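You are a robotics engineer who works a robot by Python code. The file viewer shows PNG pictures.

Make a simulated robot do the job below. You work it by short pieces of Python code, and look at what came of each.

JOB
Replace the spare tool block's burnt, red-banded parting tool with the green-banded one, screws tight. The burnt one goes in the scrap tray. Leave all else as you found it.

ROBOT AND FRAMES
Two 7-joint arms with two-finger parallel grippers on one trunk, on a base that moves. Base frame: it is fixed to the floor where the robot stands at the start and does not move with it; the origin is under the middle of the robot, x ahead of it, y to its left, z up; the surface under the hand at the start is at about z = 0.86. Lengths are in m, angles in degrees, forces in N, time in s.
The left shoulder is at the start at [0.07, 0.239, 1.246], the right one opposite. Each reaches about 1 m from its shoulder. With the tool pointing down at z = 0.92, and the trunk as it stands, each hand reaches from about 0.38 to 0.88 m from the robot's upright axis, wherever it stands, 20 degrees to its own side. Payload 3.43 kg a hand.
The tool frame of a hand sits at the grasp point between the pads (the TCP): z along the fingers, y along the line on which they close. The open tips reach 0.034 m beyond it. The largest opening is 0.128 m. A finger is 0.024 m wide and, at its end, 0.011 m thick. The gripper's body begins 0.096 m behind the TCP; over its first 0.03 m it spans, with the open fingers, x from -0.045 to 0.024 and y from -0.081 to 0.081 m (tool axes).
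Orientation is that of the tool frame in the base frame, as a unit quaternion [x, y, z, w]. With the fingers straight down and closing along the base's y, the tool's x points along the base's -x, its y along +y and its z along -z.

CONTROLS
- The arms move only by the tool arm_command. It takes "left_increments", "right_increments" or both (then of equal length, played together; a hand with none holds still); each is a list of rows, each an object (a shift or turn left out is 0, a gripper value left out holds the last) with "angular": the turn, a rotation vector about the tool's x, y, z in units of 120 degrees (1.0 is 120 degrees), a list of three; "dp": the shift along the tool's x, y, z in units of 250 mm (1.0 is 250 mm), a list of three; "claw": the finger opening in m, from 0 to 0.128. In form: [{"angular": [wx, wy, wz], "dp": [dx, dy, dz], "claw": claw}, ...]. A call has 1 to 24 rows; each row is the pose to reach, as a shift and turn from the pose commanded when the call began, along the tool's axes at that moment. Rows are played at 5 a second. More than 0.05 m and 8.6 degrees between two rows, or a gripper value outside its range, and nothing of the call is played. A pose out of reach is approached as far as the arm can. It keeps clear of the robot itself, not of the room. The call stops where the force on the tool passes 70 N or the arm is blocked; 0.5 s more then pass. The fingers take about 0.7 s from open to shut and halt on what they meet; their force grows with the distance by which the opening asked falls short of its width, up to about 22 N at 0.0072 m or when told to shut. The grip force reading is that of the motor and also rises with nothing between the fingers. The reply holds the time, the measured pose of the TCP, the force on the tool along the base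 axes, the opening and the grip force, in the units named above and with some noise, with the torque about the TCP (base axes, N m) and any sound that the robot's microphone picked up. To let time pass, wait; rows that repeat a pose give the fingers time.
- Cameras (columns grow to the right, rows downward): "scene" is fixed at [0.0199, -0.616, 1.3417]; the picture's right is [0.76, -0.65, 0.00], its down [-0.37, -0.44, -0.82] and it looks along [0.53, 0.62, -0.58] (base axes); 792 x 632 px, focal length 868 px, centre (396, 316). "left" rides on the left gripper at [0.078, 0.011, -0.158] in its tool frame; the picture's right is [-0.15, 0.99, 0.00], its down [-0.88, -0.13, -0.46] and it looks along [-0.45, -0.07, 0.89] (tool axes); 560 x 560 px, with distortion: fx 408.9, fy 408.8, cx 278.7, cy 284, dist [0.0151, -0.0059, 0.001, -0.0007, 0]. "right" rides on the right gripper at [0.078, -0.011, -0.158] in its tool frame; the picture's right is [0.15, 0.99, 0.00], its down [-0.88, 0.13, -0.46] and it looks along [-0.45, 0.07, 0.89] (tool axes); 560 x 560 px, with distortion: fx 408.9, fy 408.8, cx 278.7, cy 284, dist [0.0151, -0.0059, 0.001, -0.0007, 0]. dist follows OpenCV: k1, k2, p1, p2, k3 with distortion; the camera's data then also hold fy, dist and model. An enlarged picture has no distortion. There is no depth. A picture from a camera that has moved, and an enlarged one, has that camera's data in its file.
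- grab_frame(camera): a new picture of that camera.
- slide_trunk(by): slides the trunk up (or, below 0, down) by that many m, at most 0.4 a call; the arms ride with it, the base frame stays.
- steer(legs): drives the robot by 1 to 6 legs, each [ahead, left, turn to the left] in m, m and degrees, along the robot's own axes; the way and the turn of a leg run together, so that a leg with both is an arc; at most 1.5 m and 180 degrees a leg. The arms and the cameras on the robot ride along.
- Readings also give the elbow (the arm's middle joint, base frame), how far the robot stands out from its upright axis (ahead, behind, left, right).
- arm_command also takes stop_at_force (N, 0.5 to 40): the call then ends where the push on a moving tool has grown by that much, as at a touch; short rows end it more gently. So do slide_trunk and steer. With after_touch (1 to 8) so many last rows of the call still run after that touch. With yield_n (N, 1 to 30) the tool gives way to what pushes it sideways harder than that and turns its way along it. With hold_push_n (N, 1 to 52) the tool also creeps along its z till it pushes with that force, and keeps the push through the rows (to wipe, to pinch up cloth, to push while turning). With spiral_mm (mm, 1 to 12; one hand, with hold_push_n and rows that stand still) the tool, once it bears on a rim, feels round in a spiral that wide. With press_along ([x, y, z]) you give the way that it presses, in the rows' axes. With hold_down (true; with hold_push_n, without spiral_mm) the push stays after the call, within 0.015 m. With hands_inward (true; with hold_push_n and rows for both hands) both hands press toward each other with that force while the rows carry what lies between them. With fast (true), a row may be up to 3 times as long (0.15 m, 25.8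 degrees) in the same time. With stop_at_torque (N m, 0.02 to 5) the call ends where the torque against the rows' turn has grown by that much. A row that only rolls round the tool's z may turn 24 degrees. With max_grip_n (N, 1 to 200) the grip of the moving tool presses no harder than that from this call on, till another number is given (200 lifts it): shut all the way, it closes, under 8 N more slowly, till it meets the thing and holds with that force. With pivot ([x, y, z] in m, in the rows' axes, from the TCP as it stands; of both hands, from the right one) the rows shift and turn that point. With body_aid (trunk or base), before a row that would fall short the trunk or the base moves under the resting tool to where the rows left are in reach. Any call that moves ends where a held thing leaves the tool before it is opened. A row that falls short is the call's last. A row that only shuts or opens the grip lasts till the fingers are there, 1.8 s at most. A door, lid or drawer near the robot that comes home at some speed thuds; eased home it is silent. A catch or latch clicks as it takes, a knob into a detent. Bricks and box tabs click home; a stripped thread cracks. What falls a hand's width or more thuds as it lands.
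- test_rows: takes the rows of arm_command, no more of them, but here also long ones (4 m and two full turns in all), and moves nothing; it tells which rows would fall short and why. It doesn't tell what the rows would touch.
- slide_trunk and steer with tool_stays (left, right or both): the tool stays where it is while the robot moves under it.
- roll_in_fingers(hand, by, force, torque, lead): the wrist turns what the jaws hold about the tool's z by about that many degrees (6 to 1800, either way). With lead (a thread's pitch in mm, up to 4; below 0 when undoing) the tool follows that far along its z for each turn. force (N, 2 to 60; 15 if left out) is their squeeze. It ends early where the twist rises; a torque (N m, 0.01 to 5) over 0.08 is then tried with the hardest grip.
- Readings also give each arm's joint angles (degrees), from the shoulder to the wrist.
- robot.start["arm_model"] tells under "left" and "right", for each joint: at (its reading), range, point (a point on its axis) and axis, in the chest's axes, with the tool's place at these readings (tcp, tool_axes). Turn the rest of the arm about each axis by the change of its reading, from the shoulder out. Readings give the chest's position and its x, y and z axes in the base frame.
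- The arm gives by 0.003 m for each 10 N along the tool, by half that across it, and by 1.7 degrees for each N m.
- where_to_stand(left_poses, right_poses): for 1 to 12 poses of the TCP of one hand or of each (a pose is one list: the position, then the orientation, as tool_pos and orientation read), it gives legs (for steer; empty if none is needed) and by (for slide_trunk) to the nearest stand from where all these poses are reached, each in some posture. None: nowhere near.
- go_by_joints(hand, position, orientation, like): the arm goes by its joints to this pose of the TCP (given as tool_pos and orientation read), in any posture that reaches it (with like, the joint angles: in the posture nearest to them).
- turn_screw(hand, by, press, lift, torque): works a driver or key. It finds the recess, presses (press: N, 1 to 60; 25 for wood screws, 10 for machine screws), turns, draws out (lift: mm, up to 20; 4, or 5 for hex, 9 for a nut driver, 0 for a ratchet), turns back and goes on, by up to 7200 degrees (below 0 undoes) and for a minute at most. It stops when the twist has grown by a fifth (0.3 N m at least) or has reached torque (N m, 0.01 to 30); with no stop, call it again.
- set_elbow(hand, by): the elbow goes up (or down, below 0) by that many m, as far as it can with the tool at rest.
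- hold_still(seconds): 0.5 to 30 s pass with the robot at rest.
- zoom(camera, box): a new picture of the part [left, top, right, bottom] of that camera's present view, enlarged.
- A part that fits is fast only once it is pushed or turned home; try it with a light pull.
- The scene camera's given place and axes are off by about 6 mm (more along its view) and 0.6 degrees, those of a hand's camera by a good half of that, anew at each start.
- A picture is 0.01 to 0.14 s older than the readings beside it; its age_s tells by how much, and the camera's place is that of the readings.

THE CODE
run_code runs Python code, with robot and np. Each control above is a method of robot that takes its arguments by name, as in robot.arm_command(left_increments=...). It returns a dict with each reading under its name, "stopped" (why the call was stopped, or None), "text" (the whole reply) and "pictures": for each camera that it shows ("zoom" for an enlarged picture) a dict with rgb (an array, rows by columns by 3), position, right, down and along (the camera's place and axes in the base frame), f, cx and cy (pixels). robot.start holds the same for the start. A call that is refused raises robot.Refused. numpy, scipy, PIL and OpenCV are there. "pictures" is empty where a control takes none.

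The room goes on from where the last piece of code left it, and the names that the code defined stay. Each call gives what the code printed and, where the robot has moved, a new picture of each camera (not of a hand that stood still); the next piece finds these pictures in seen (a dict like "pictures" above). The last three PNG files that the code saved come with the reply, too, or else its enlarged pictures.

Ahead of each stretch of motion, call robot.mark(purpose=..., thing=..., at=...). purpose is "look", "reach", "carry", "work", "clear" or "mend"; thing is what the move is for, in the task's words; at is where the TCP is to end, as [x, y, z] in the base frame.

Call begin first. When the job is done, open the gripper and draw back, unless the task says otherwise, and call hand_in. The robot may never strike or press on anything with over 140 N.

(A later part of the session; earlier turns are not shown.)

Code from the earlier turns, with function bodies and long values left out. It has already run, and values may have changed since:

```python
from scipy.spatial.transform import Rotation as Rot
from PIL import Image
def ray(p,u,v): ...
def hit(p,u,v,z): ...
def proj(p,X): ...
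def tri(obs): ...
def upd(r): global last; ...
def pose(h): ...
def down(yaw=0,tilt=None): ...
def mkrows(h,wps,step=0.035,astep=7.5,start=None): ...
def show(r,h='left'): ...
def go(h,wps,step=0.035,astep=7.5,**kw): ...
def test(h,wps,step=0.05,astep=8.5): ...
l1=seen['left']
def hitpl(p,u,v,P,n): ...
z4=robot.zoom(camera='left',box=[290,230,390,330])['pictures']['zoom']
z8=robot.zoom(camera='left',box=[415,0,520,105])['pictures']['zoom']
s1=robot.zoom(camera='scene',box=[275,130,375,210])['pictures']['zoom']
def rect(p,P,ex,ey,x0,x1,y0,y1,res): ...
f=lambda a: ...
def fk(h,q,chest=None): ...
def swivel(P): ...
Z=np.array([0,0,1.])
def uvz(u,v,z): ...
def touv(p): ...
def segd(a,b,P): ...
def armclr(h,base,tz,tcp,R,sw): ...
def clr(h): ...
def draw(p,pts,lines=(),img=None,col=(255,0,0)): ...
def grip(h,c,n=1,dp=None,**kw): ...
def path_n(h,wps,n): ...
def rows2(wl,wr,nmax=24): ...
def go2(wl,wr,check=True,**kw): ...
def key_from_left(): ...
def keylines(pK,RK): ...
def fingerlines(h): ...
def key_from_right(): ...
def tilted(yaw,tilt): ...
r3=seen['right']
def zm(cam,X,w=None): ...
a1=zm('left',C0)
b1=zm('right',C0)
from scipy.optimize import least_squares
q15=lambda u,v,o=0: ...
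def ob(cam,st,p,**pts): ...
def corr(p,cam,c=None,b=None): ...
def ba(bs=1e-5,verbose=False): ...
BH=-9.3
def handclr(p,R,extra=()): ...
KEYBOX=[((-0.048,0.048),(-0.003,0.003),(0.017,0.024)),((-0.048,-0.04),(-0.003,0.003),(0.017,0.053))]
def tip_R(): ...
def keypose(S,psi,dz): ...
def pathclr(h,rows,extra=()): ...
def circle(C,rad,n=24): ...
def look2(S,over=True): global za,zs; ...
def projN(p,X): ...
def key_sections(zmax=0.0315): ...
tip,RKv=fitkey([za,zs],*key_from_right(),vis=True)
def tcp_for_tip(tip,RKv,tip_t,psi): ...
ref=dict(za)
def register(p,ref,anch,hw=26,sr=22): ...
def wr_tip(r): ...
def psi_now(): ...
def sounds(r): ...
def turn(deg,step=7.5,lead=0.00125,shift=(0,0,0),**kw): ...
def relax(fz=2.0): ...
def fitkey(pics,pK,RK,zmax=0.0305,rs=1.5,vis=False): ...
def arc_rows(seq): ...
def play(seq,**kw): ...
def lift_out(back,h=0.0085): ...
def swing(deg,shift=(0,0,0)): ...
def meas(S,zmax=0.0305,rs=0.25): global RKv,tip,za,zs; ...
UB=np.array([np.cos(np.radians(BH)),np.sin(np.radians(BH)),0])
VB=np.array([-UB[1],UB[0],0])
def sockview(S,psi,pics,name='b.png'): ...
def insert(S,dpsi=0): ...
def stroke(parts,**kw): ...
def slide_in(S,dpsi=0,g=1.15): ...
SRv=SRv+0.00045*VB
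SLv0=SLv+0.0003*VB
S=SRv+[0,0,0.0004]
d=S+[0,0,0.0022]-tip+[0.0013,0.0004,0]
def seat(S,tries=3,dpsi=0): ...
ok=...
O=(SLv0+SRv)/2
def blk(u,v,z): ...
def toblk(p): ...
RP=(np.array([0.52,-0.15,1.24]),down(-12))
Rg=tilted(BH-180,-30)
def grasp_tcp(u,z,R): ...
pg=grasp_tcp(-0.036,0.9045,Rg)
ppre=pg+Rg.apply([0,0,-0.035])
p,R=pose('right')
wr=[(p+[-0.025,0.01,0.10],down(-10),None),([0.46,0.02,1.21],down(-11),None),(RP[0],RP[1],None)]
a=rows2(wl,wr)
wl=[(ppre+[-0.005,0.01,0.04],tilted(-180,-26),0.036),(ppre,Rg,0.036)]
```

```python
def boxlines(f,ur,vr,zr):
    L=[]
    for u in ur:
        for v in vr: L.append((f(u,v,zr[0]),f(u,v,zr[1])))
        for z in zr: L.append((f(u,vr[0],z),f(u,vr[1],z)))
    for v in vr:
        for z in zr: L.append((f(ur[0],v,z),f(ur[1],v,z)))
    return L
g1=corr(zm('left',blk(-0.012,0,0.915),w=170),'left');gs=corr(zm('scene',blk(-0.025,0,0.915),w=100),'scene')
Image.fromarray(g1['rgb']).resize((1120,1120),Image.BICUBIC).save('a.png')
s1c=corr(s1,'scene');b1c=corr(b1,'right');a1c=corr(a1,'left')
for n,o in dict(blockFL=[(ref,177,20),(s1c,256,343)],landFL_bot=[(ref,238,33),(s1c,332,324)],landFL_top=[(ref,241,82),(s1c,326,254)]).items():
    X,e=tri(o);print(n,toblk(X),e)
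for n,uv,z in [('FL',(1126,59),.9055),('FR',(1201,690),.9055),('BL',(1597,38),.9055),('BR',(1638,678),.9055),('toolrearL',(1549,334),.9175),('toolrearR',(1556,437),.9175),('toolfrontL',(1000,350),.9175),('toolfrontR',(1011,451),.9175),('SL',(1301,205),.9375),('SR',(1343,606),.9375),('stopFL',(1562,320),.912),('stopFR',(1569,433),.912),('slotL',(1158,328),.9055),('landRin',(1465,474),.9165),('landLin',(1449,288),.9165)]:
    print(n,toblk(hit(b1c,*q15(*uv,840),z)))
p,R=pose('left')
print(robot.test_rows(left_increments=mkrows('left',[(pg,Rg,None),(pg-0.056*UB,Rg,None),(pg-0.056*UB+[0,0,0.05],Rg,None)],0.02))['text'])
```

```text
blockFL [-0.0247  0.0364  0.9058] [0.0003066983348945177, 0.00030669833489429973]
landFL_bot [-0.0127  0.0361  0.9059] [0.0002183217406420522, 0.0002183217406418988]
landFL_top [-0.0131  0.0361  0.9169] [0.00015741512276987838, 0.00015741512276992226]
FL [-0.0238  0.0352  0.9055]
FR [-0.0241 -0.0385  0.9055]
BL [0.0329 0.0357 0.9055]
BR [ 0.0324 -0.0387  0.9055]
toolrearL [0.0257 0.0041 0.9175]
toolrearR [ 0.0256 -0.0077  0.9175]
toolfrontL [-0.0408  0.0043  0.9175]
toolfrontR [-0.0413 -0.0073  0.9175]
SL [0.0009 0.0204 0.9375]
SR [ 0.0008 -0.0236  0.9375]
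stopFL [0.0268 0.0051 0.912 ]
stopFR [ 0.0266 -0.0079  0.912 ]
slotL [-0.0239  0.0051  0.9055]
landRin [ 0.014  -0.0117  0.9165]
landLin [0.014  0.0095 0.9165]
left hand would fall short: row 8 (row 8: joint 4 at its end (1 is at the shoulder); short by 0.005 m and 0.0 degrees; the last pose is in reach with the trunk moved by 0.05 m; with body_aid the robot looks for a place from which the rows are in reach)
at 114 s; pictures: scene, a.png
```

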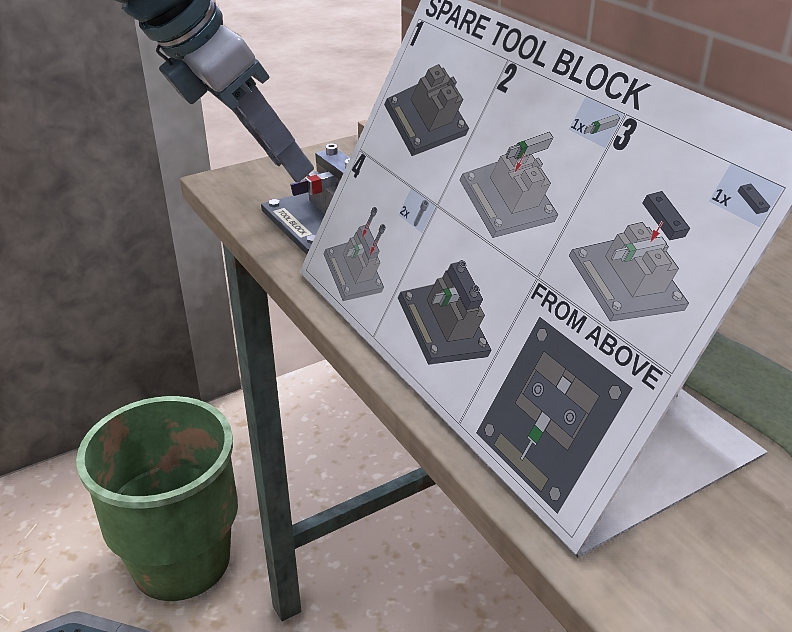

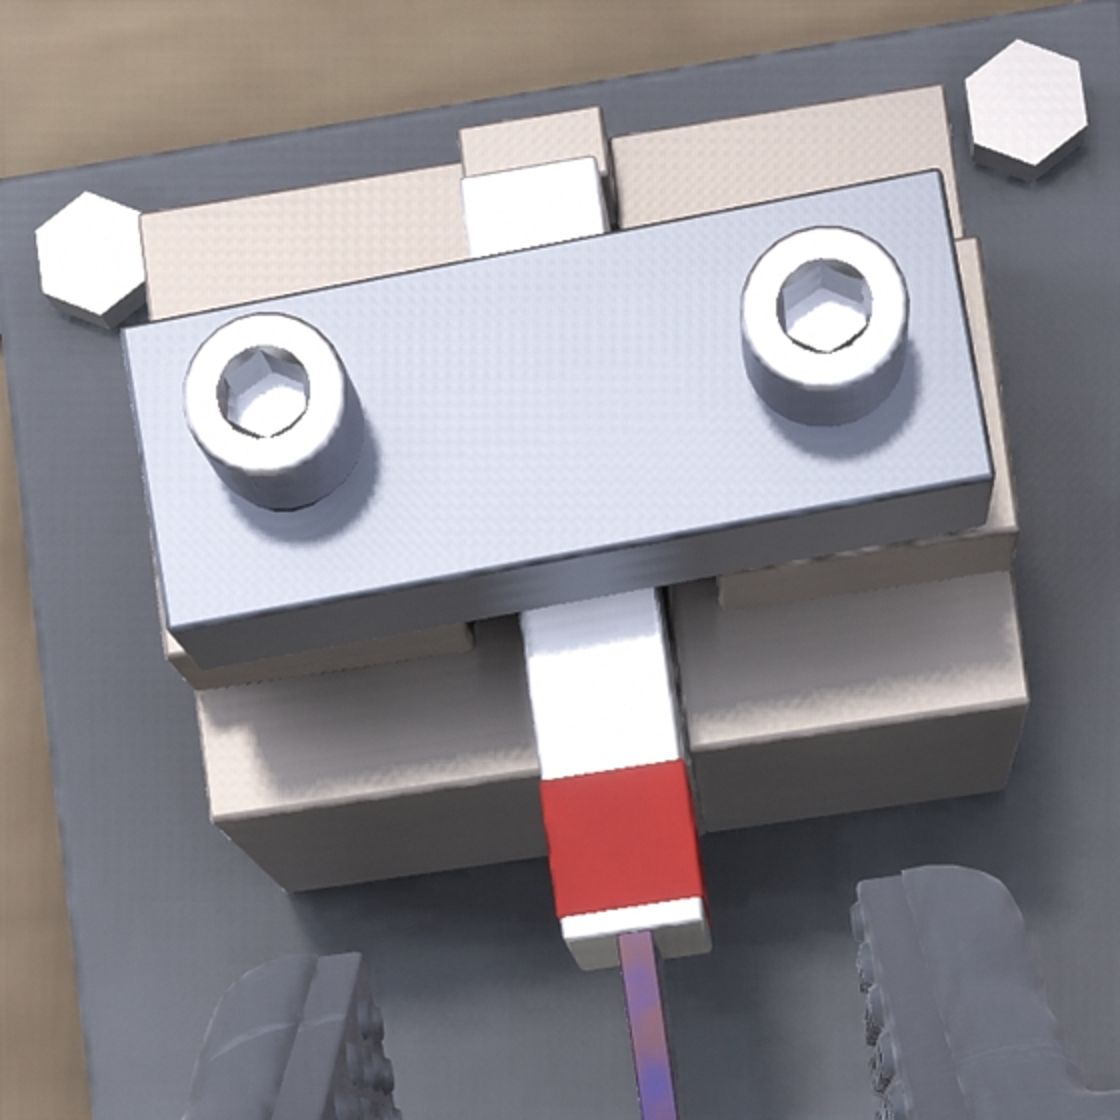

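```python
BP=dict(FL=(-0.0248,0.037,0.9057),FR=(-0.0248,-0.037,0.9057),BL=(0.0318,0.037,0.9057),BR=(0.0318,-0.037,0.9057),SL=(0,0.022,0.93875),SR=(0,-0.022,0.9383))
q2=lambda u,v:((u+0.5)/2-0.5,(v+0.5)/2-0.5)
def blockoff(p,pts):
    def res(x):
        D=Rot.from_rotvec([0,0,x[3]]);c=blk(0,0,0.91)
        return np.concatenate([proj(p,c+D.apply(blk(*BP[n])-c)+x[:3])-uv for n,uv in pts.items()]+[[x[2]/0.002]])
    s=least_squares(res,np.zeros(4),x_scale=1e-3);x=s.x;print('block offset uvz mm',np.array([x[:3]@UB,x[:3]@VB,x[2]])*1000,'yaw',np.degrees(x[3]).round(2),'res',s.fun.round(1));return x
off=blockoff(g1,dict(SL=q2(266,394),SR=q2(824,308),FL=q2(211,819),FR=q2(1028,699),BL=q2(139,215),BR=q2(943,86)))
p,R=pose('left')
for uv in [(361,953),(858,882)]:
    print('pad corner in tool',R.inv().apply(hitpl(g1,*q2(*uv),p+R.apply([0,0,0.034]),R.apply([0,0,1]))-p))
```

```text
block offset uvz mm [-0.1012 -0.9373 -2.9323] yaw -0.03 res [ 0.1 -0.6 -0.3 -0.   0.4  0.3  0.2  0.9 -0.1  0.  -0.2 -0.5 -1.5]
pad corner in tool [ 0.0113 -0.02    0.034 ]
pad corner in tool [0.0114 0.0178 0.034 ]
at 114 s; pictures: none, as the robot has not moved
```

```python
pg=grasp_tcp(-0.0365,0.9040,Rg)-0.0019*VB
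r=go('left',[(pg,Rg,0.024)],step=0.012)
print(toblk(pose('left')[0]),toblk(pg))
g2=corr(zm('left',blk(-0.012,0,0.915),w=190),'left');gs=corr(zm('scene',blk(-0.025,0,0.915),w=100),'scene')
Image.fromarray(np.hstack([g2['rgb'],draw(gs,[],fingerlines('left'))[:560]])).save('a.png')
```

```text
t 115.9 stop None | left [0.4906 0.1004 0.9323] rpy [  0.09  30.14 170.64] F [-0.3, 0.3, -0.2] T [0.0, -0.01, -0.01] gap 0.0238 gf 0.0 J [71.2, 32.5, -118.4, 132.8, 23.3, -88.2, -62.9]
[-0.0541 -0.0025  0.9323] [-0.0535 -0.0019  0.9334]
at 116 s; pictures: scene, left, a.png
```

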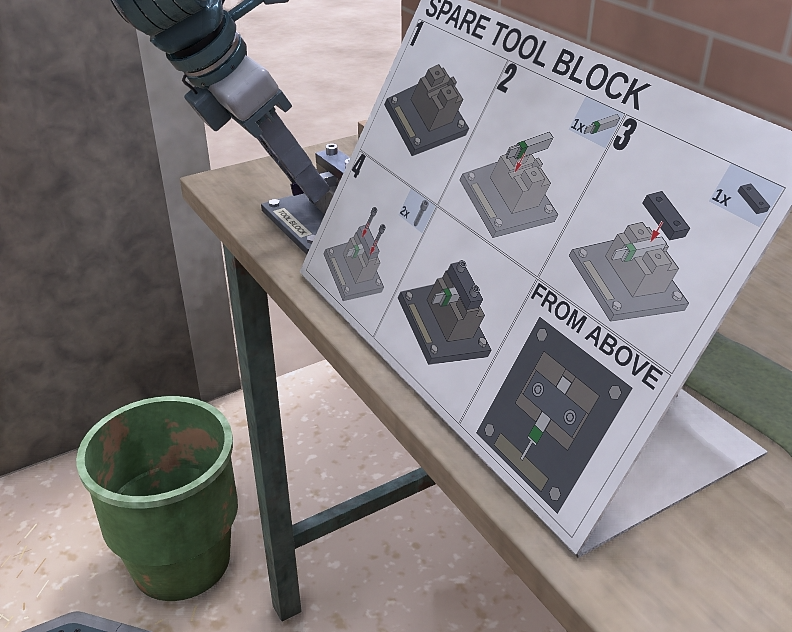

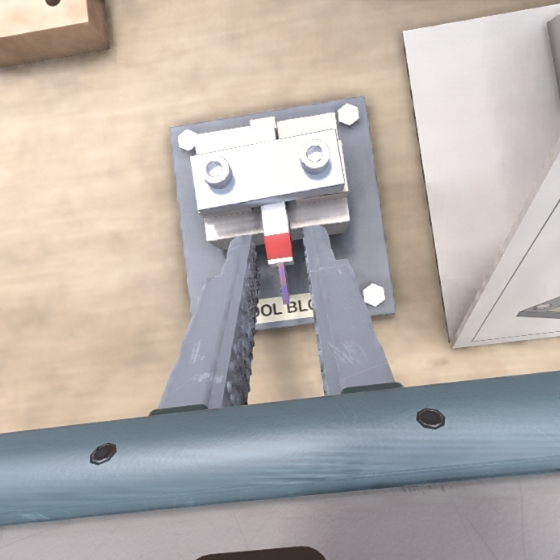

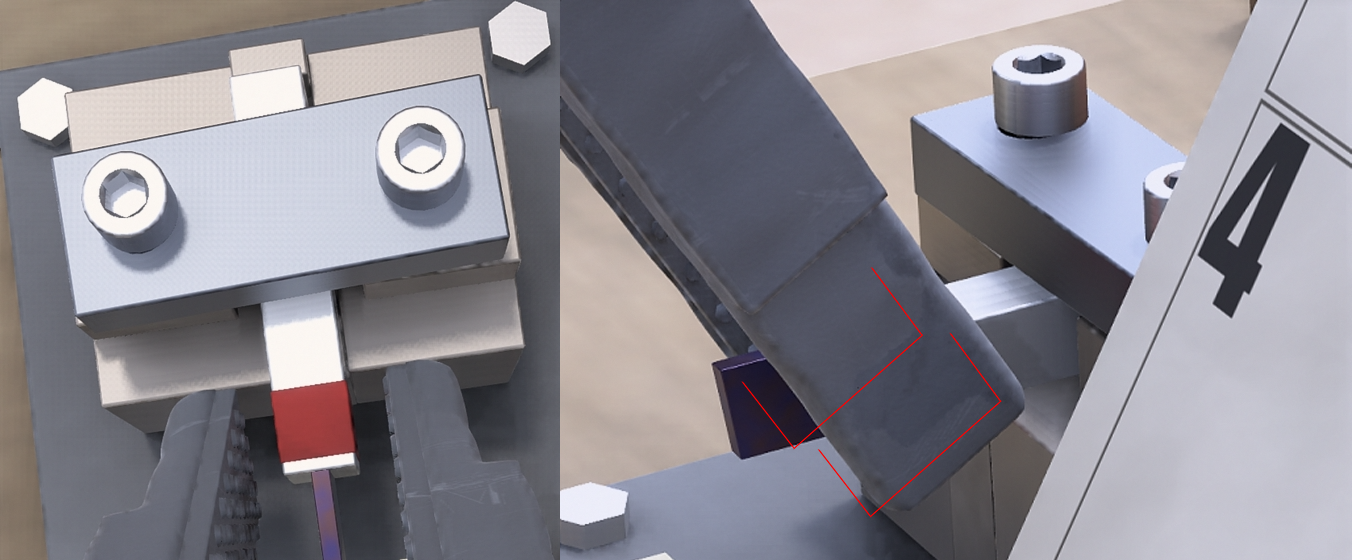

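```python
r=grip('left',0.0,n=3)
REDGRIP=pose('left');g3=corr(robot.zoom(camera='left',box=[170,100,370,300])['pictures']['zoom'],'left')
p,R=pose('left');F=np.array(r['left_wrist_force']);s=VB*(F@VB)*0.0002
robot.mark(purpose='work',thing='red-banded parting tool',at=(p-0.055*UB).tolist())
r=go('left',[(p+s-0.004*UB,None,None,0.0013),(p+s-0.030*UB,None,None,0.0045)],stop_at_force=9)
print(toblk(pose('left')[0]))
```

```text
t 117.4 stop None | left [0.4908 0.1008 0.9322] rpy [ -0.06  29.99 170.49] F [-0.5, -0.1, -0.5] T [-0.03, -0.03, -0.08] gap 0.0115 gf 22.1 J [71.2, 32.6, -118.4, 132.8, 23.3, -88.0, -63.0]
t 120.0 stop None | left [0.4622 0.105  0.933 ] rpy [ -0.06  29.99 170.49] F [0.0, 0.8, -0.1] T [-0.01, -0.02, -0.02] gap 0.0115 gf 22.4 J [69.0, 31.7, -119.3, 136.3, 20.9, -92.7, -60.4]
[-0.0829 -0.0026  0.933 ]
at 120 s; pictures: scene, left, 250_zoom.png
```

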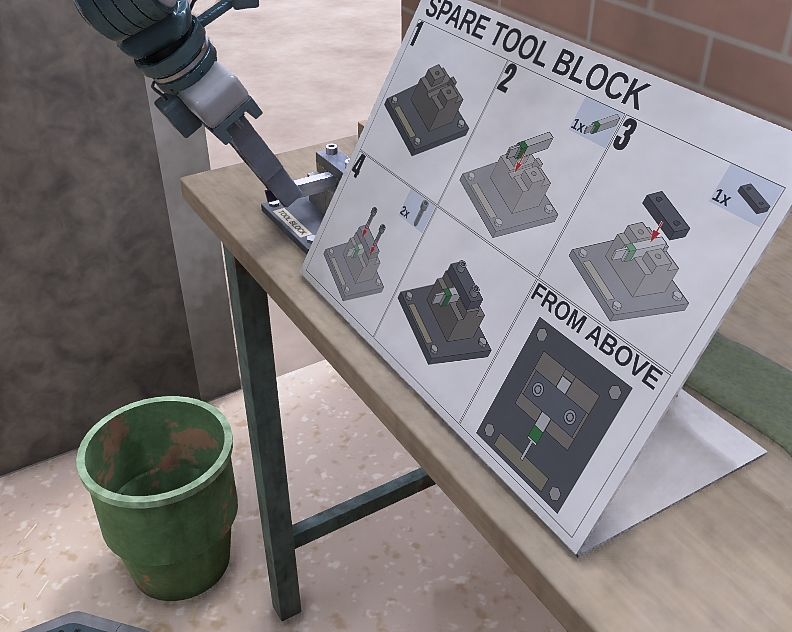

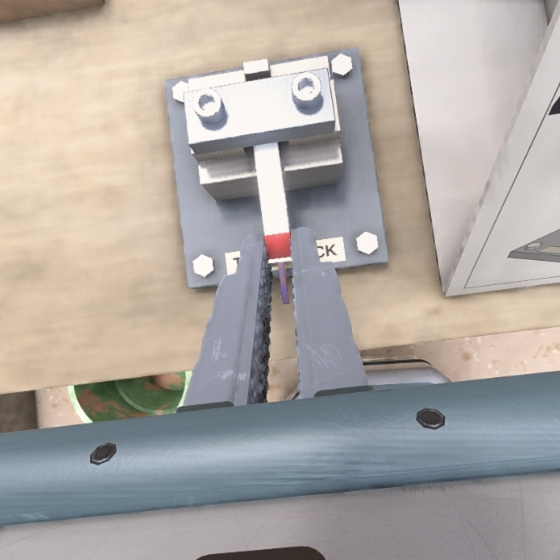

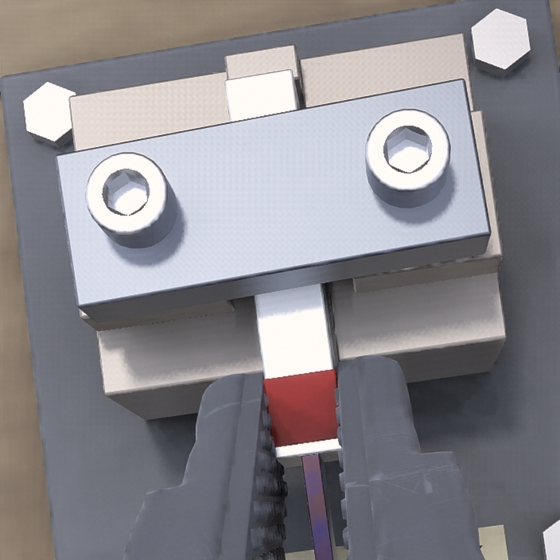

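```python
p,R=pose('left')
r=go('left',[(p-0.017*UB,None,None,0.0045)],stop_at_force=9);print(toblk(pose('left')[0]),sounds(r))
g4=corr(zm('left',blk(-0.012,0,0.915),w=190),'left');gs4=corr(zm('scene',blk(-0.025,0,0.915),w=100),'scene');P_g4=pose('left')
Image.fromarray(np.hstack([g4['rgb'],gs4['rgb'][:560]])).save('a.png')
for n,(u,v) in dict(a=(220,268),b=(311,260),c=(321,364),d=(240,372)).items(): print(n,hit(corr(l1,'left'),u,v,0.88))
print(tri([(corr(l1,'left'),321,364),(corr(r3,'right'),513,25)]),tri([(corr(l1,'left'),220,270),(corr(r3,'right'),364,136)]))
```

```text
t 121.3 stop None | left [0.4461 0.1094 0.9336] rpy [ -0.06  29.99 170.49] F [-0.1, 0.2, -0.5] T [0.03, 0.06, -0.01] gap 0.0115 gf 22.3 J [67.7, 31.2, -119.9, 138.2, 19.7, -95.2, -59.2]
[-0.0995 -0.0008  0.9336] []
a [0.7115 0.0486 0.88  ]
b [0.7322 0.1519 0.88  ]
c [0.8799 0.1266 0.88  ]
d [0.8616 0.0207 0.88  ]
(array([0.8834, 0.1251, 0.8751]), [0.00105100497252782, 0.0010510049725277254]) (array([0.7184, 0.0427, 0.8672]), [0.0015041819859233794, 0.0015041819859233385])
at 121 s; pictures: scene, left, a.png
```

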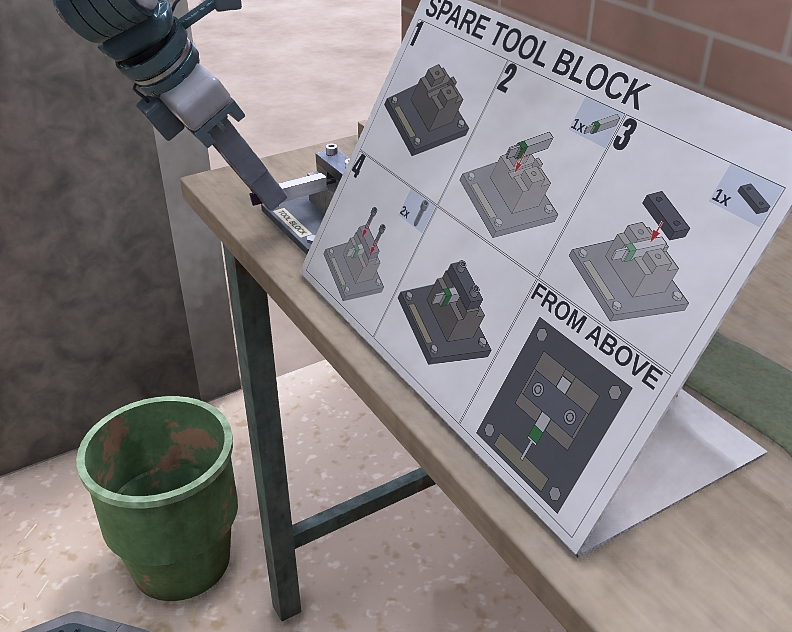

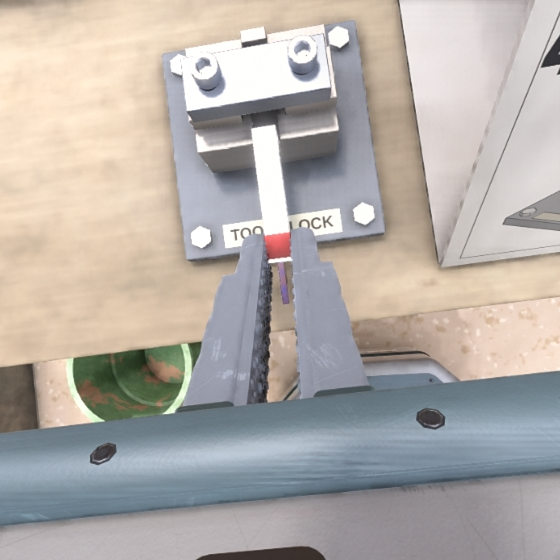

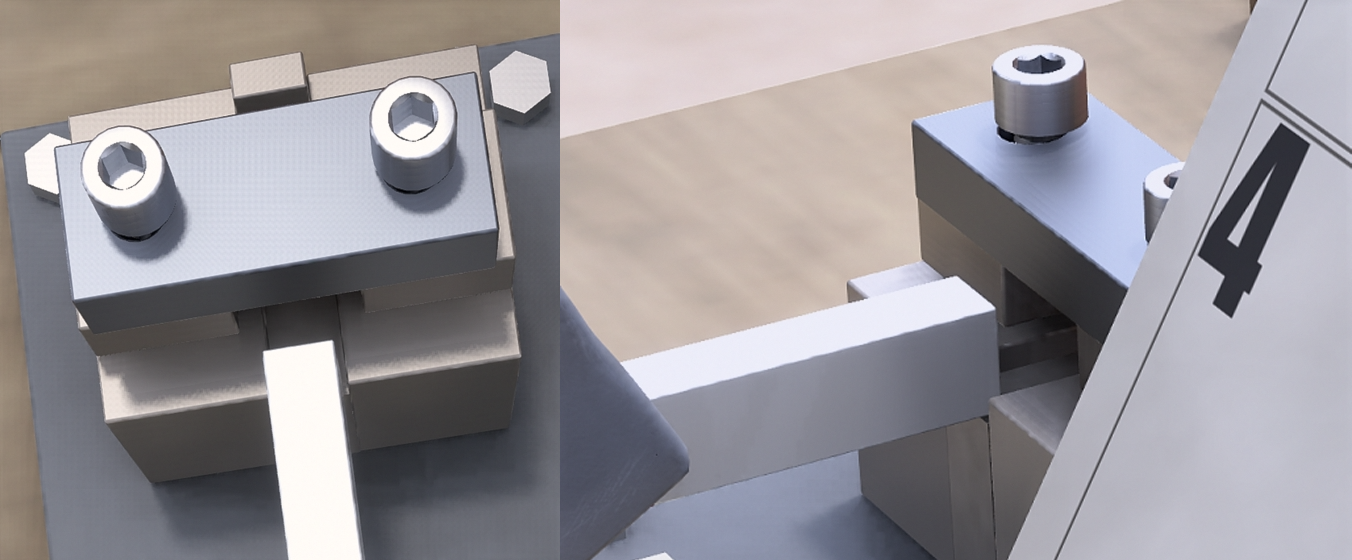

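```python
Rt=tilted(BH-180,-25)
def tcp_at(X,R): return np.array(X)-R.apply([0,0,0.034])
TR=np.array([0.80,0.086,0])-0.022*UB
Rm=tilted(BH-180,-20)
w=[(tcp_at(blk(-0.087,0,0.921),Rg),Rg,None,0.01),(tcp_at(blk(-0.085,0.015,0.975),Rm),Rm,None),(tcp_at(blk(0.0,0.045,0.99),Rm),Rm,None),(tcp_at(blk(0.12,0.05,0.975),Rt),Rt,None),(tcp_at(TR+[0,0,0.92]+0.008*VB,Rt),Rt,None),(tcp_at(TR+[0,0,0.880],Rt),Rt,None,0.02)]
rows=mkrows('left',w);print(len(rows),pathclr('left',rows))
t=robot.test_rows(left_increments=rows);print(t['text'])
if 'every row' in t['text'] and pathclr('left',rows).min()>0.02:
    robot.mark(purpose='carry',thing='red-banded parting tool to the scrap tray',at=tcp_at(TR+[0,0,0.869],Rt).tolist())
    r=go('left',w);clr('left')
    r=go('left',[(tcp_at(TR+[0,0,0.864],Rt),Rt,None)],step=0.0013,stop_at_force=2.5)
    p,R=pose('left');print(p+R.apply([0,0,0.034]))
```

```text
18 [0.0605 0.062  0.0722 0.0833 0.0861 0.0905 0.0768 0.0603 0.0497 0.0486 0.0499 0.0477 0.0455 0.0453 0.06   0.0632 0.0669 0.0683]
every row is in reach
t 125.4 stop None | left [0.7646 0.0912 0.9102] rpy [ -0.02  24.78 170.84] F [-0.4, 0.6, -0.8] T [0.01, 0.04, -0.02] gap 0.0115 gf 22.4 J [77.3, 30.1, -110.1, 85.1, 52.4, -54.3, -102.5]
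left arm axis to board: upper 0.410 fore 0.133 wrist 0.133 swivel 15
t 127.6 stop stopped in row 9 (left hand): the force on the tool changed by as much as was asked; the commanded pose now lies on the row's line, as far along as the tool got | left [0.7642 0.0928 0.9039] rpy [  0.06  25.26 170.85] F [0.9, -0.4, -1.0] T [-0.04, 0.02, -0.02] gap 0.0115 gf 22.2 J [76.5, 29.9, -110.1, 84.7, 51.4, -53.8, -102.0]
[0.7785 0.0905 0.8732]
at 128 s; pictures: scene, left
```

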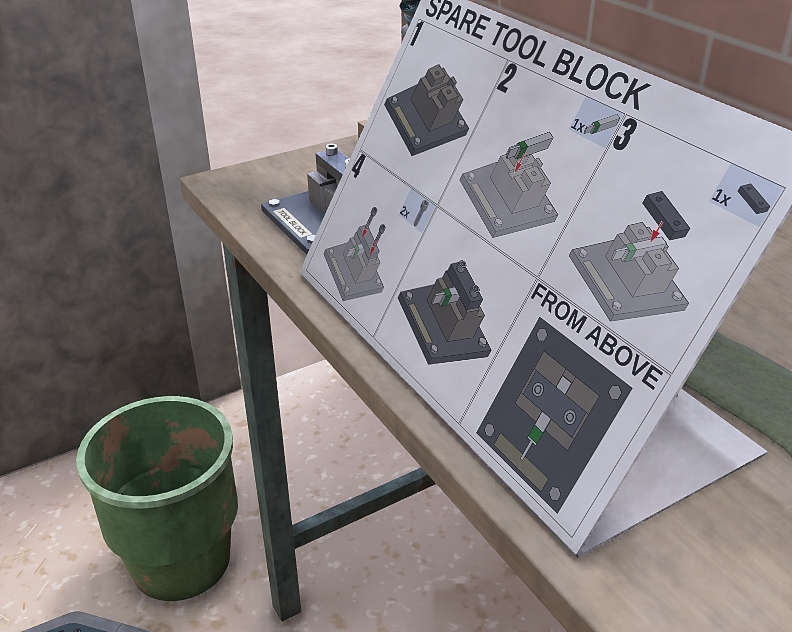

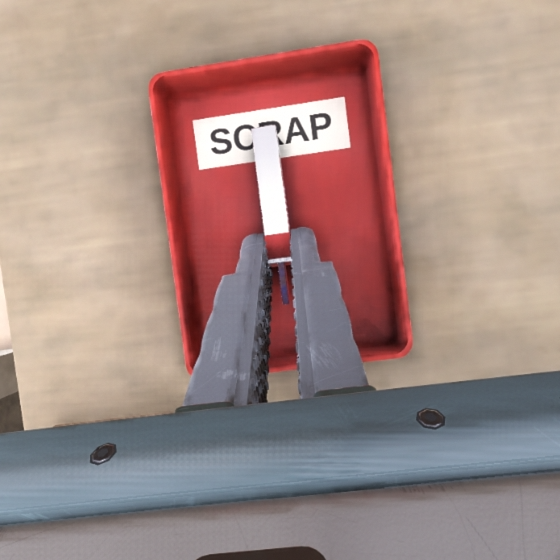

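```python
p,R=pose('left');q=p+[0.005,0,0.075]
robot.mark(purpose='clear',thing='red-banded parting tool',at=q.tolist())
rows=[{'claw':0.034},{'claw':0.034}]+mkrows('left',[(p+[-0.004,0,0.03],R,0.034,0.015),(q,tilted(-172,-27),0.04)])
r=upd(robot.arm_command(left_increments=rows));show(r,'left');print(sounds(r),handclr(*pose('left')))
t1=robot.grab_frame(camera='left')['pictures']['left'];Image.fromarray(t1['rgb']).save('a.png')
robot.mark(purpose='reach',thing='green-banded parting tool',at=[0.93,-0.093,0.897])
r=upd(robot.steer(legs=[[0.135,0.0,-9.5]]));show(r,'left');show(r,'right');clr('left');clr('right');print(r['robot x, y, heading'])
```

```text
t 130.1 stop None | left [0.7696 0.0921 0.9789] rpy [  -0.08   26.66 -171.89] F [0.5, 0.6, 0.0] T [-0.01, -0.02, 0.02] gap 0.0403 gf 0.1 J [81.4, 29.3, -106.2, 89.2, 53.5, -68.7, -86.5]
[] [0.1186 0.0602 0.1313 0.1651 0.0585]
t 132.6 stop None | left [ 0.8938 -0.0717  0.9803] rpy [  0.02  26.71 178.59] F [0.2, -0.2, -0.7] T [-0.03, -0.02, -0.06] gap 0.0403 gf 0.1 J [81.4, 29.3, -106.2, 89.2, 53.5, -68.7, -86.6]
t 132.6 stop None | right [ 0.6081 -0.2713  1.2411] rpy [ -0.38   0.16 -21.2 ] F [-0.4, 0.1, -0.9] T [0.0, 0.0, -0.05] gap 0.0047 gf 22.2 J [104.6, 29.5, -93.5, 109.9, -77.0, 89.5, -100.9]
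left arm axis to board: upper 0.308 fore 0.207 wrist 0.218 swivel 12
right arm axis to board: upper 0.373 fore 0.344 wrist 0.126 swivel 7
[0.1418, 0.0241, -21.9]
at 133 s; pictures: scene, right, left, a.png
```

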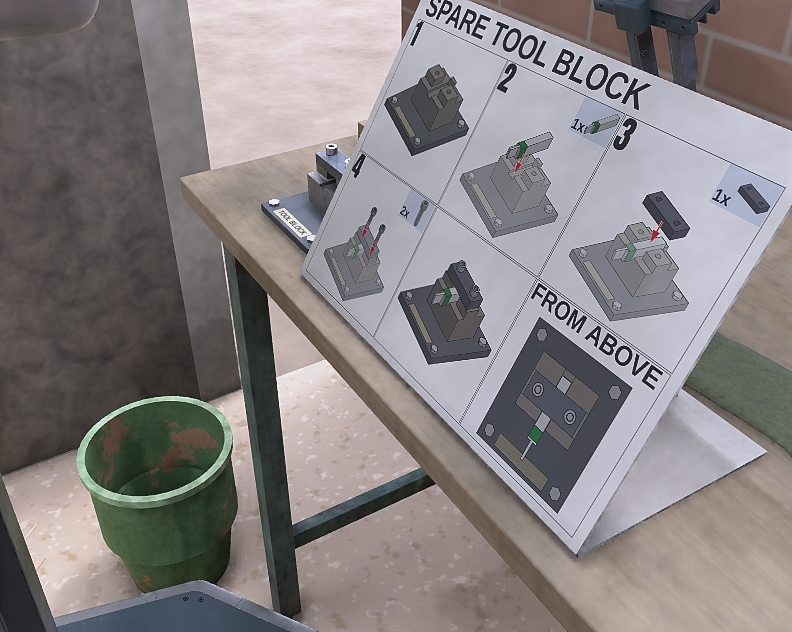

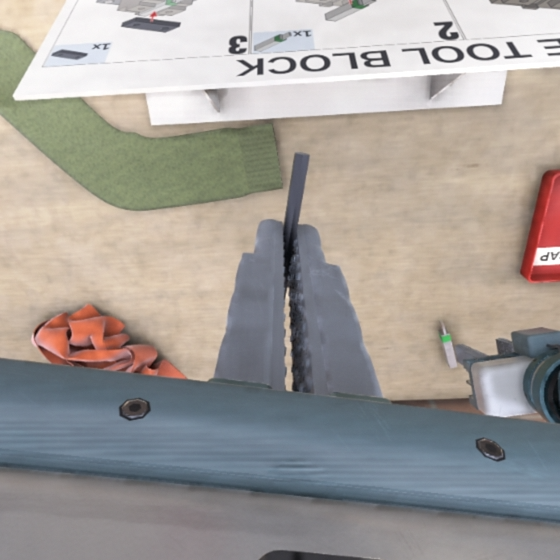

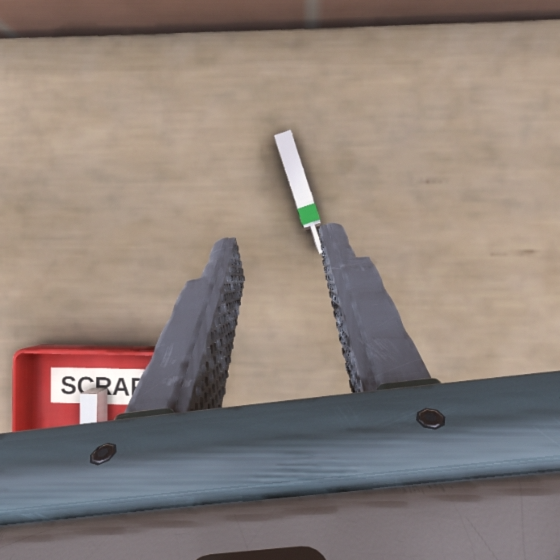

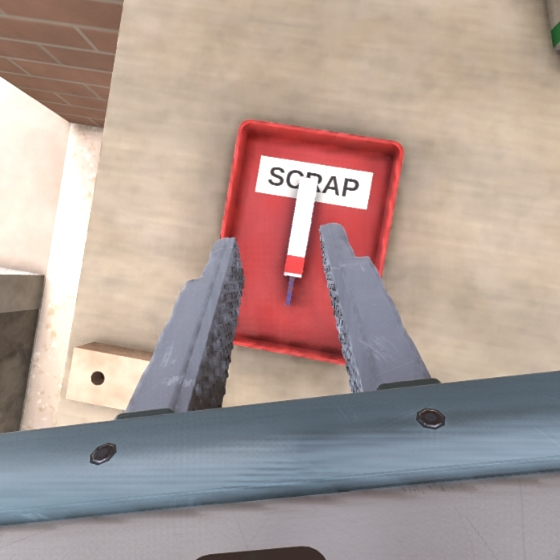

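```python
n1=corr(robot.zoom(camera='left',box=[230,120,370,260])['pictures']['zoom'],'left')
n2=corr(robot.zoom(camera='right',box=[400,297,494,391])['pictures']['zoom'],'right')
Image.fromarray(np.hstack([n1['rgb'],n2['rgb']])).save('a.png')
print('red blade side:',[toblk(hitpl(s1c,*uv,blk(0,-0.0015,0.9),VB)) for uv in [(131,432),(149,521),(268,493),(262,399)]])
for zz,rear,front,bl in [(z4,[(434,344),(409,377)],[(212,250),(187,283)],[(132,234),(134,205)]),(z8,[(495,239),(475,298)],[(163,277),(149,335)],[(59,311),(51,278)])]:
    zz=corr(zz,'left');a=np.mean([hit(zz,*uv,0.876) for uv in rear],0);b=np.mean([hit(zz,*uv,0.876) for uv in front],0)
    e=(a-b)/np.linalg.norm(a-b);n_=np.cross(Z,e);print(a,b,np.linalg.norm(a-b),np.degrees(np.arctan2(e[1],e[0])))
    for uv in bl:
        X=hitpl(zz,*uv,b+0.0015*n_,n_);print('  blade corner along, z',((X-b)@e).round(4),X[2].round(4))
```

```text
red blade side: [array([-0.062 , -0.0015,  0.9174]), array([-0.0603, -0.0015,  0.9035]), array([-0.0422, -0.0015,  0.9029]), array([-0.0421, -0.0015,  0.9173])]
[ 0.9964 -0.0799  0.876 ] [ 0.9309 -0.0904  0.876 ] 0.06636551936783913 9.104752374671584
  blade corner along, z -0.0203 0.8768
  blade corner along, z -0.0182 0.863
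[ 0.9976 -0.08    0.876 ] [ 0.9316 -0.0904  0.876 ] 0.06687713497986898 8.970010327612979
  blade corner along, z -0.0202 0.8764
  blade corner along, z -0.0181 0.8631
at 133 s; pictures: a.png
```

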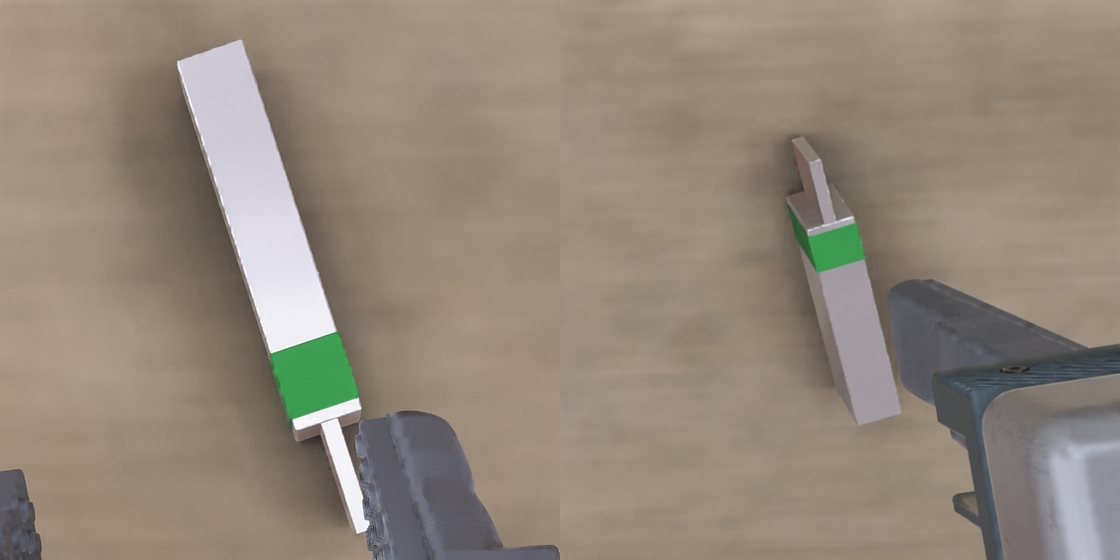

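```python
for z in (0.876,0.8735):
    a=np.mean([hit(n1,*uv,z) for uv in [(177,62),(242,40)]],0);b=np.mean([hit(n1,*uv,z) for uv in [(292,429),(360,407)]],0)
    e=(a-b)/np.linalg.norm(a-b);gh=np.degrees(np.arctan2(e[1],e[0]));print(a,b,np.linalg.norm(a-b),gh)
gh=9.05;e=np.array([np.cos(np.radians(gh)),np.sin(np.radians(gh)),0])
GT=28
Rgg=tilted(gh-180,-GT);Gc=b+0.0105*e-0.001*np.cross(Z,e);Gc[2]=0
w=[(tcp_at(Gc+[0,0,0.905],Rgg)-0.004*e,Rgg,0.028),(tcp_at(Gc+[0,0,0.872],Rgg),Rgg,0.026,0.012)]
t=test('left',w+[(tcp_at(Gc+[0,0,0.862],Rgg),Rgg,0.026)])
if 'every row' in t['text']:
    robot.mark(purpose='reach',thing='green-banded parting tool',at=tcp_at(Gc+[0,0,0.8665],Rgg).tolist())
    r=go('left',w);clr('left')
    p,R=pose('left');print(p+R.apply([0,0,0.034])-Gc)
    n3=corr(robot.zoom(camera='left',box=[170,110,370,310])['pictures']['zoom'],'left')
```

```text
[ 0.9961 -0.0809  0.876 ] [ 0.9309 -0.0907  0.876 ] 0.06598054702601935 8.516292060669898
[ 0.997  -0.0809  0.8735] [ 0.9312 -0.0908  0.8735] 0.06656855606045492 8.516292060669914
6 every row is in reach
t 134.3 stop None | left [ 0.927  -0.0924  0.9015] rpy [  -0.21   27.89 -170.83] F [0.4, 0.6, 0.5] T [0.02, 0.02, 0.04] gap 0.0254 gf 0.1 J [73.9, 20.0, -105.6, 69.8, 51.2, -66.0, -82.2]
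left arm axis to board: upper 0.239 fore 0.188 wrist 0.246 swivel 11
[0.0009 0.0004 0.8714]
at 134 s; pictures: scene, left, 271_zoom.png
```

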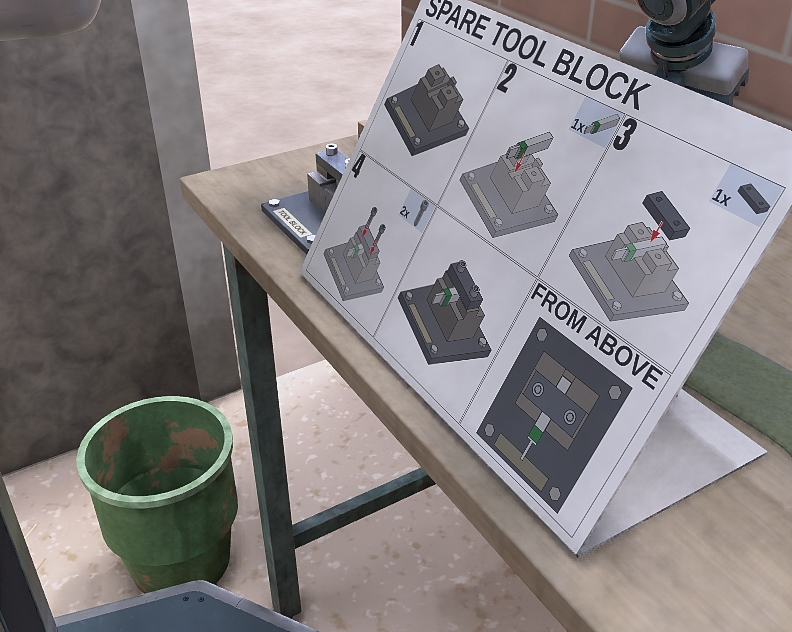

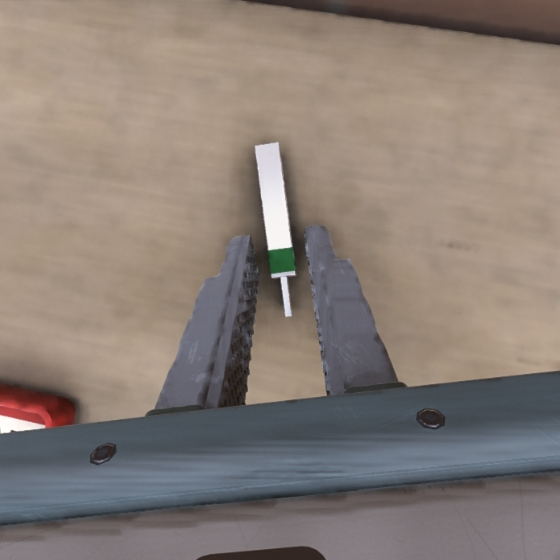

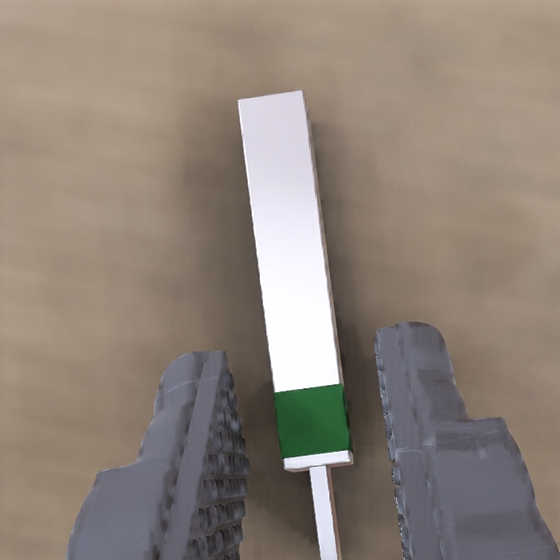

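```python
p,R=pose('left')
r=go('left',[(p+[0,0,-0.005]+R.apply([0,0.001,0])-0.001*e,None,None)],step=0.0013,stop_at_force=3)
r=grip('left',0.0,n=3)
GG=pose('left');n4=corr(robot.zoom(camera='left',box=[170,110,370,310])['pictures']['zoom'],'left')
p,R=GG;print(p+R.apply([0,0,0.034])-Gc)
robot.mark(purpose='carry',thing='green-banded parting tool',at=tcp_at(blk(-0.07,0,0.95),down(BH-180)).tolist())
r=go('left',[(p+[0,0,0.025],None,None,0.013),([0.89,-0.02,1.02],tilted(-190,-24),None)])
n5=corr(robot.zoom(camera='left',box=[170,110,370,310])['pictures']['zoom'],'left')
Image.fromarray(np.hstack([n4['rgb'],n5['rgb']])).save('a.png')
```

```text
t 135.8 stop None | left [ 0.9257 -0.0938  0.8963] rpy [  -0.21   27.89 -170.83] F [-0.4, -0.6, 0.1] T [0.05, 0.0, 0.02] gap 0.0254 gf 0.0 J [73.4, 19.7, -105.6, 69.3, 50.9, -65.7, -82.1]
t 136.7 stop None | left [ 0.9259 -0.0936  0.8962] rpy [   0.02   27.99 -170.89] F [-1.0, 0.2, 1.7] T [-0.03, 0.03, -0.03] gap 0.0115 gf 21.9 J [73.4, 19.8, -105.6, 69.4, 50.7, -65.5, -81.9]
[-0.0001 -0.001   0.8662]
t 138.6 stop None | left [ 0.8887 -0.019   1.0192] rpy [  0.36  24.03 170.1 ] F [0.4, -0.5, -1.4] T [0.02, 0.04, 0.02] gap 0.0115 gf 21.7 J [85.3, 38.7, -105.5, 97.3, 58.6, -66.3, -98.8]
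at 139 s; pictures: scene, left, a.png
```

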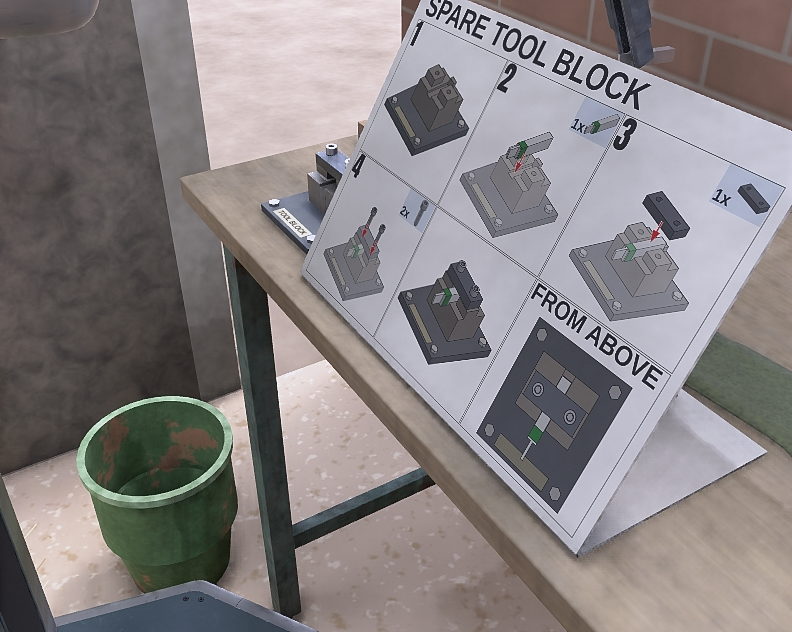

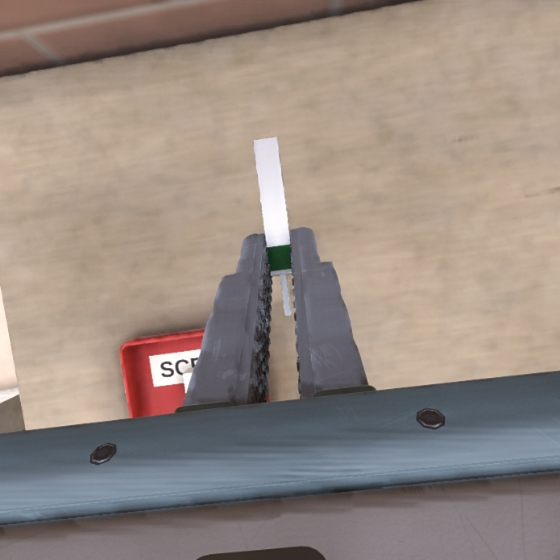

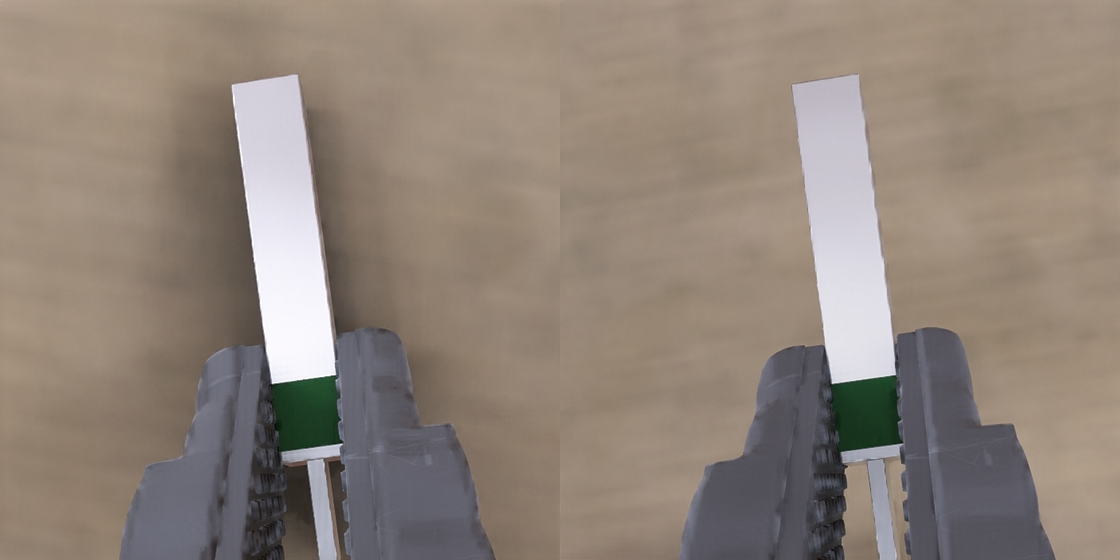

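```python
a=np.mean([hit(n4,*uv,0.8735) for uv in [(231.5,85),(298.5,74.5)]],0);b=np.mean([hit(n4,*uv,0.8735) for uv in [(277,461),(343,454)]],0)
print(np.linalg.norm(a-b),np.degrees(np.arctan2(*(a-b)[[1,0]])))
p,R=GG;ex_=R.apply([1,0,0]);ex_[2]=0;ex_/=np.linalg.norm(ex_)
R_LG=R.inv()*Rot.from_matrix(np.array([ex_,np.cross(Z,ex_),Z]).T);p_LG=R.inv().apply(np.array([a[0],a[1],0.860])-p);print(p_LG);p_LG[1]=0
def gpose(u,v,z,th,yaw=0):
    RG=Rot.from_euler('z',BH+yaw,degrees=True)*Rot.from_euler('y',th,degrees=True);R=RG*R_LG.inv();return blk(u,v,z)-R.apply(p_LG),R
def gnow():
    p,R=pose('left');return p+R.apply(p_LG),R*R_LG
r=upd(robot.steer(legs=[[-0.130,0.0,9.5]]));show(r,'left');clr('left');clr('right');print(r['robot x, y, heading'])
w=[gpose(0.12,0.05,0.975,15)+(None,),gpose(0.02,0.04,0.97,26)+(None,),gpose(-0.036,0.006,0.948,32)+(None,),gpose(-0.031,-0.0015,0.9105,32)+(None,0.014)]
rows=mkrows('left',w);print(len(rows),pathclr('left',rows),[handclr(*gpose(u,-0.002,0.9015,th)).min() for u,th in [(-0.02,32),(-0.015,15),(0.026,0)]])
t=robot.test_rows(left_increments=rows);print(t['text'])
if 'every row' in t['text'] and pathclr('left',rows).min()>0.015:
    r=go('left',w);clr('left');print(toblk(gnow()[0]))
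```

```text
0.06710281812798774 8.463745587956883
[ 0.0472 -0.0004  0.0661]
t 140.8 stop None | left [0.7623 0.143  1.0197] rpy [  0.19  23.9  179.81] F [-0.5, 0.2, -0.8] T [-0.02, 0.02, -0.02] gap 0.0115 gf 22.5 J [85.3, 38.8, -105.5, 97.4, 58.6, -66.3, -98.7]
left arm axis to board: upper 0.476 fore 0.193 wrist 0.183 swivel 12
right arm axis to board: upper 0.377 fore 0.347 wrist 0.115 swivel 7
[0.0181, 0.0608, -12.3]
13 [0.0678 0.0604 0.0582 0.0552 0.0511 0.0497 0.0547 0.0663 0.0677 0.0486 0.0442 0.0411 0.0385] [np.float64(0.037959406345293475), np.float64(0.051753720809334755), np.float64(0.058228550876504886)]
every row is in reach
t 143.8 stop None | left [0.4726 0.1049 0.9785] rpy [  0.2   -3.89 170.69] F [-0.1, -0.3, -1.1] T [-0.01, 0.03, -0.01] gap 0.0115 gf 21.6 J [80.4, 36.5, -107.6, 125.1, 73.5, -75.3, -85.3]
left arm axis to board: upper 0.454 fore 0.165 wrist 0.095 swivel 9
[-0.03   -0.0012  0.9094]
at 144 s; pictures: scene, right, left
```

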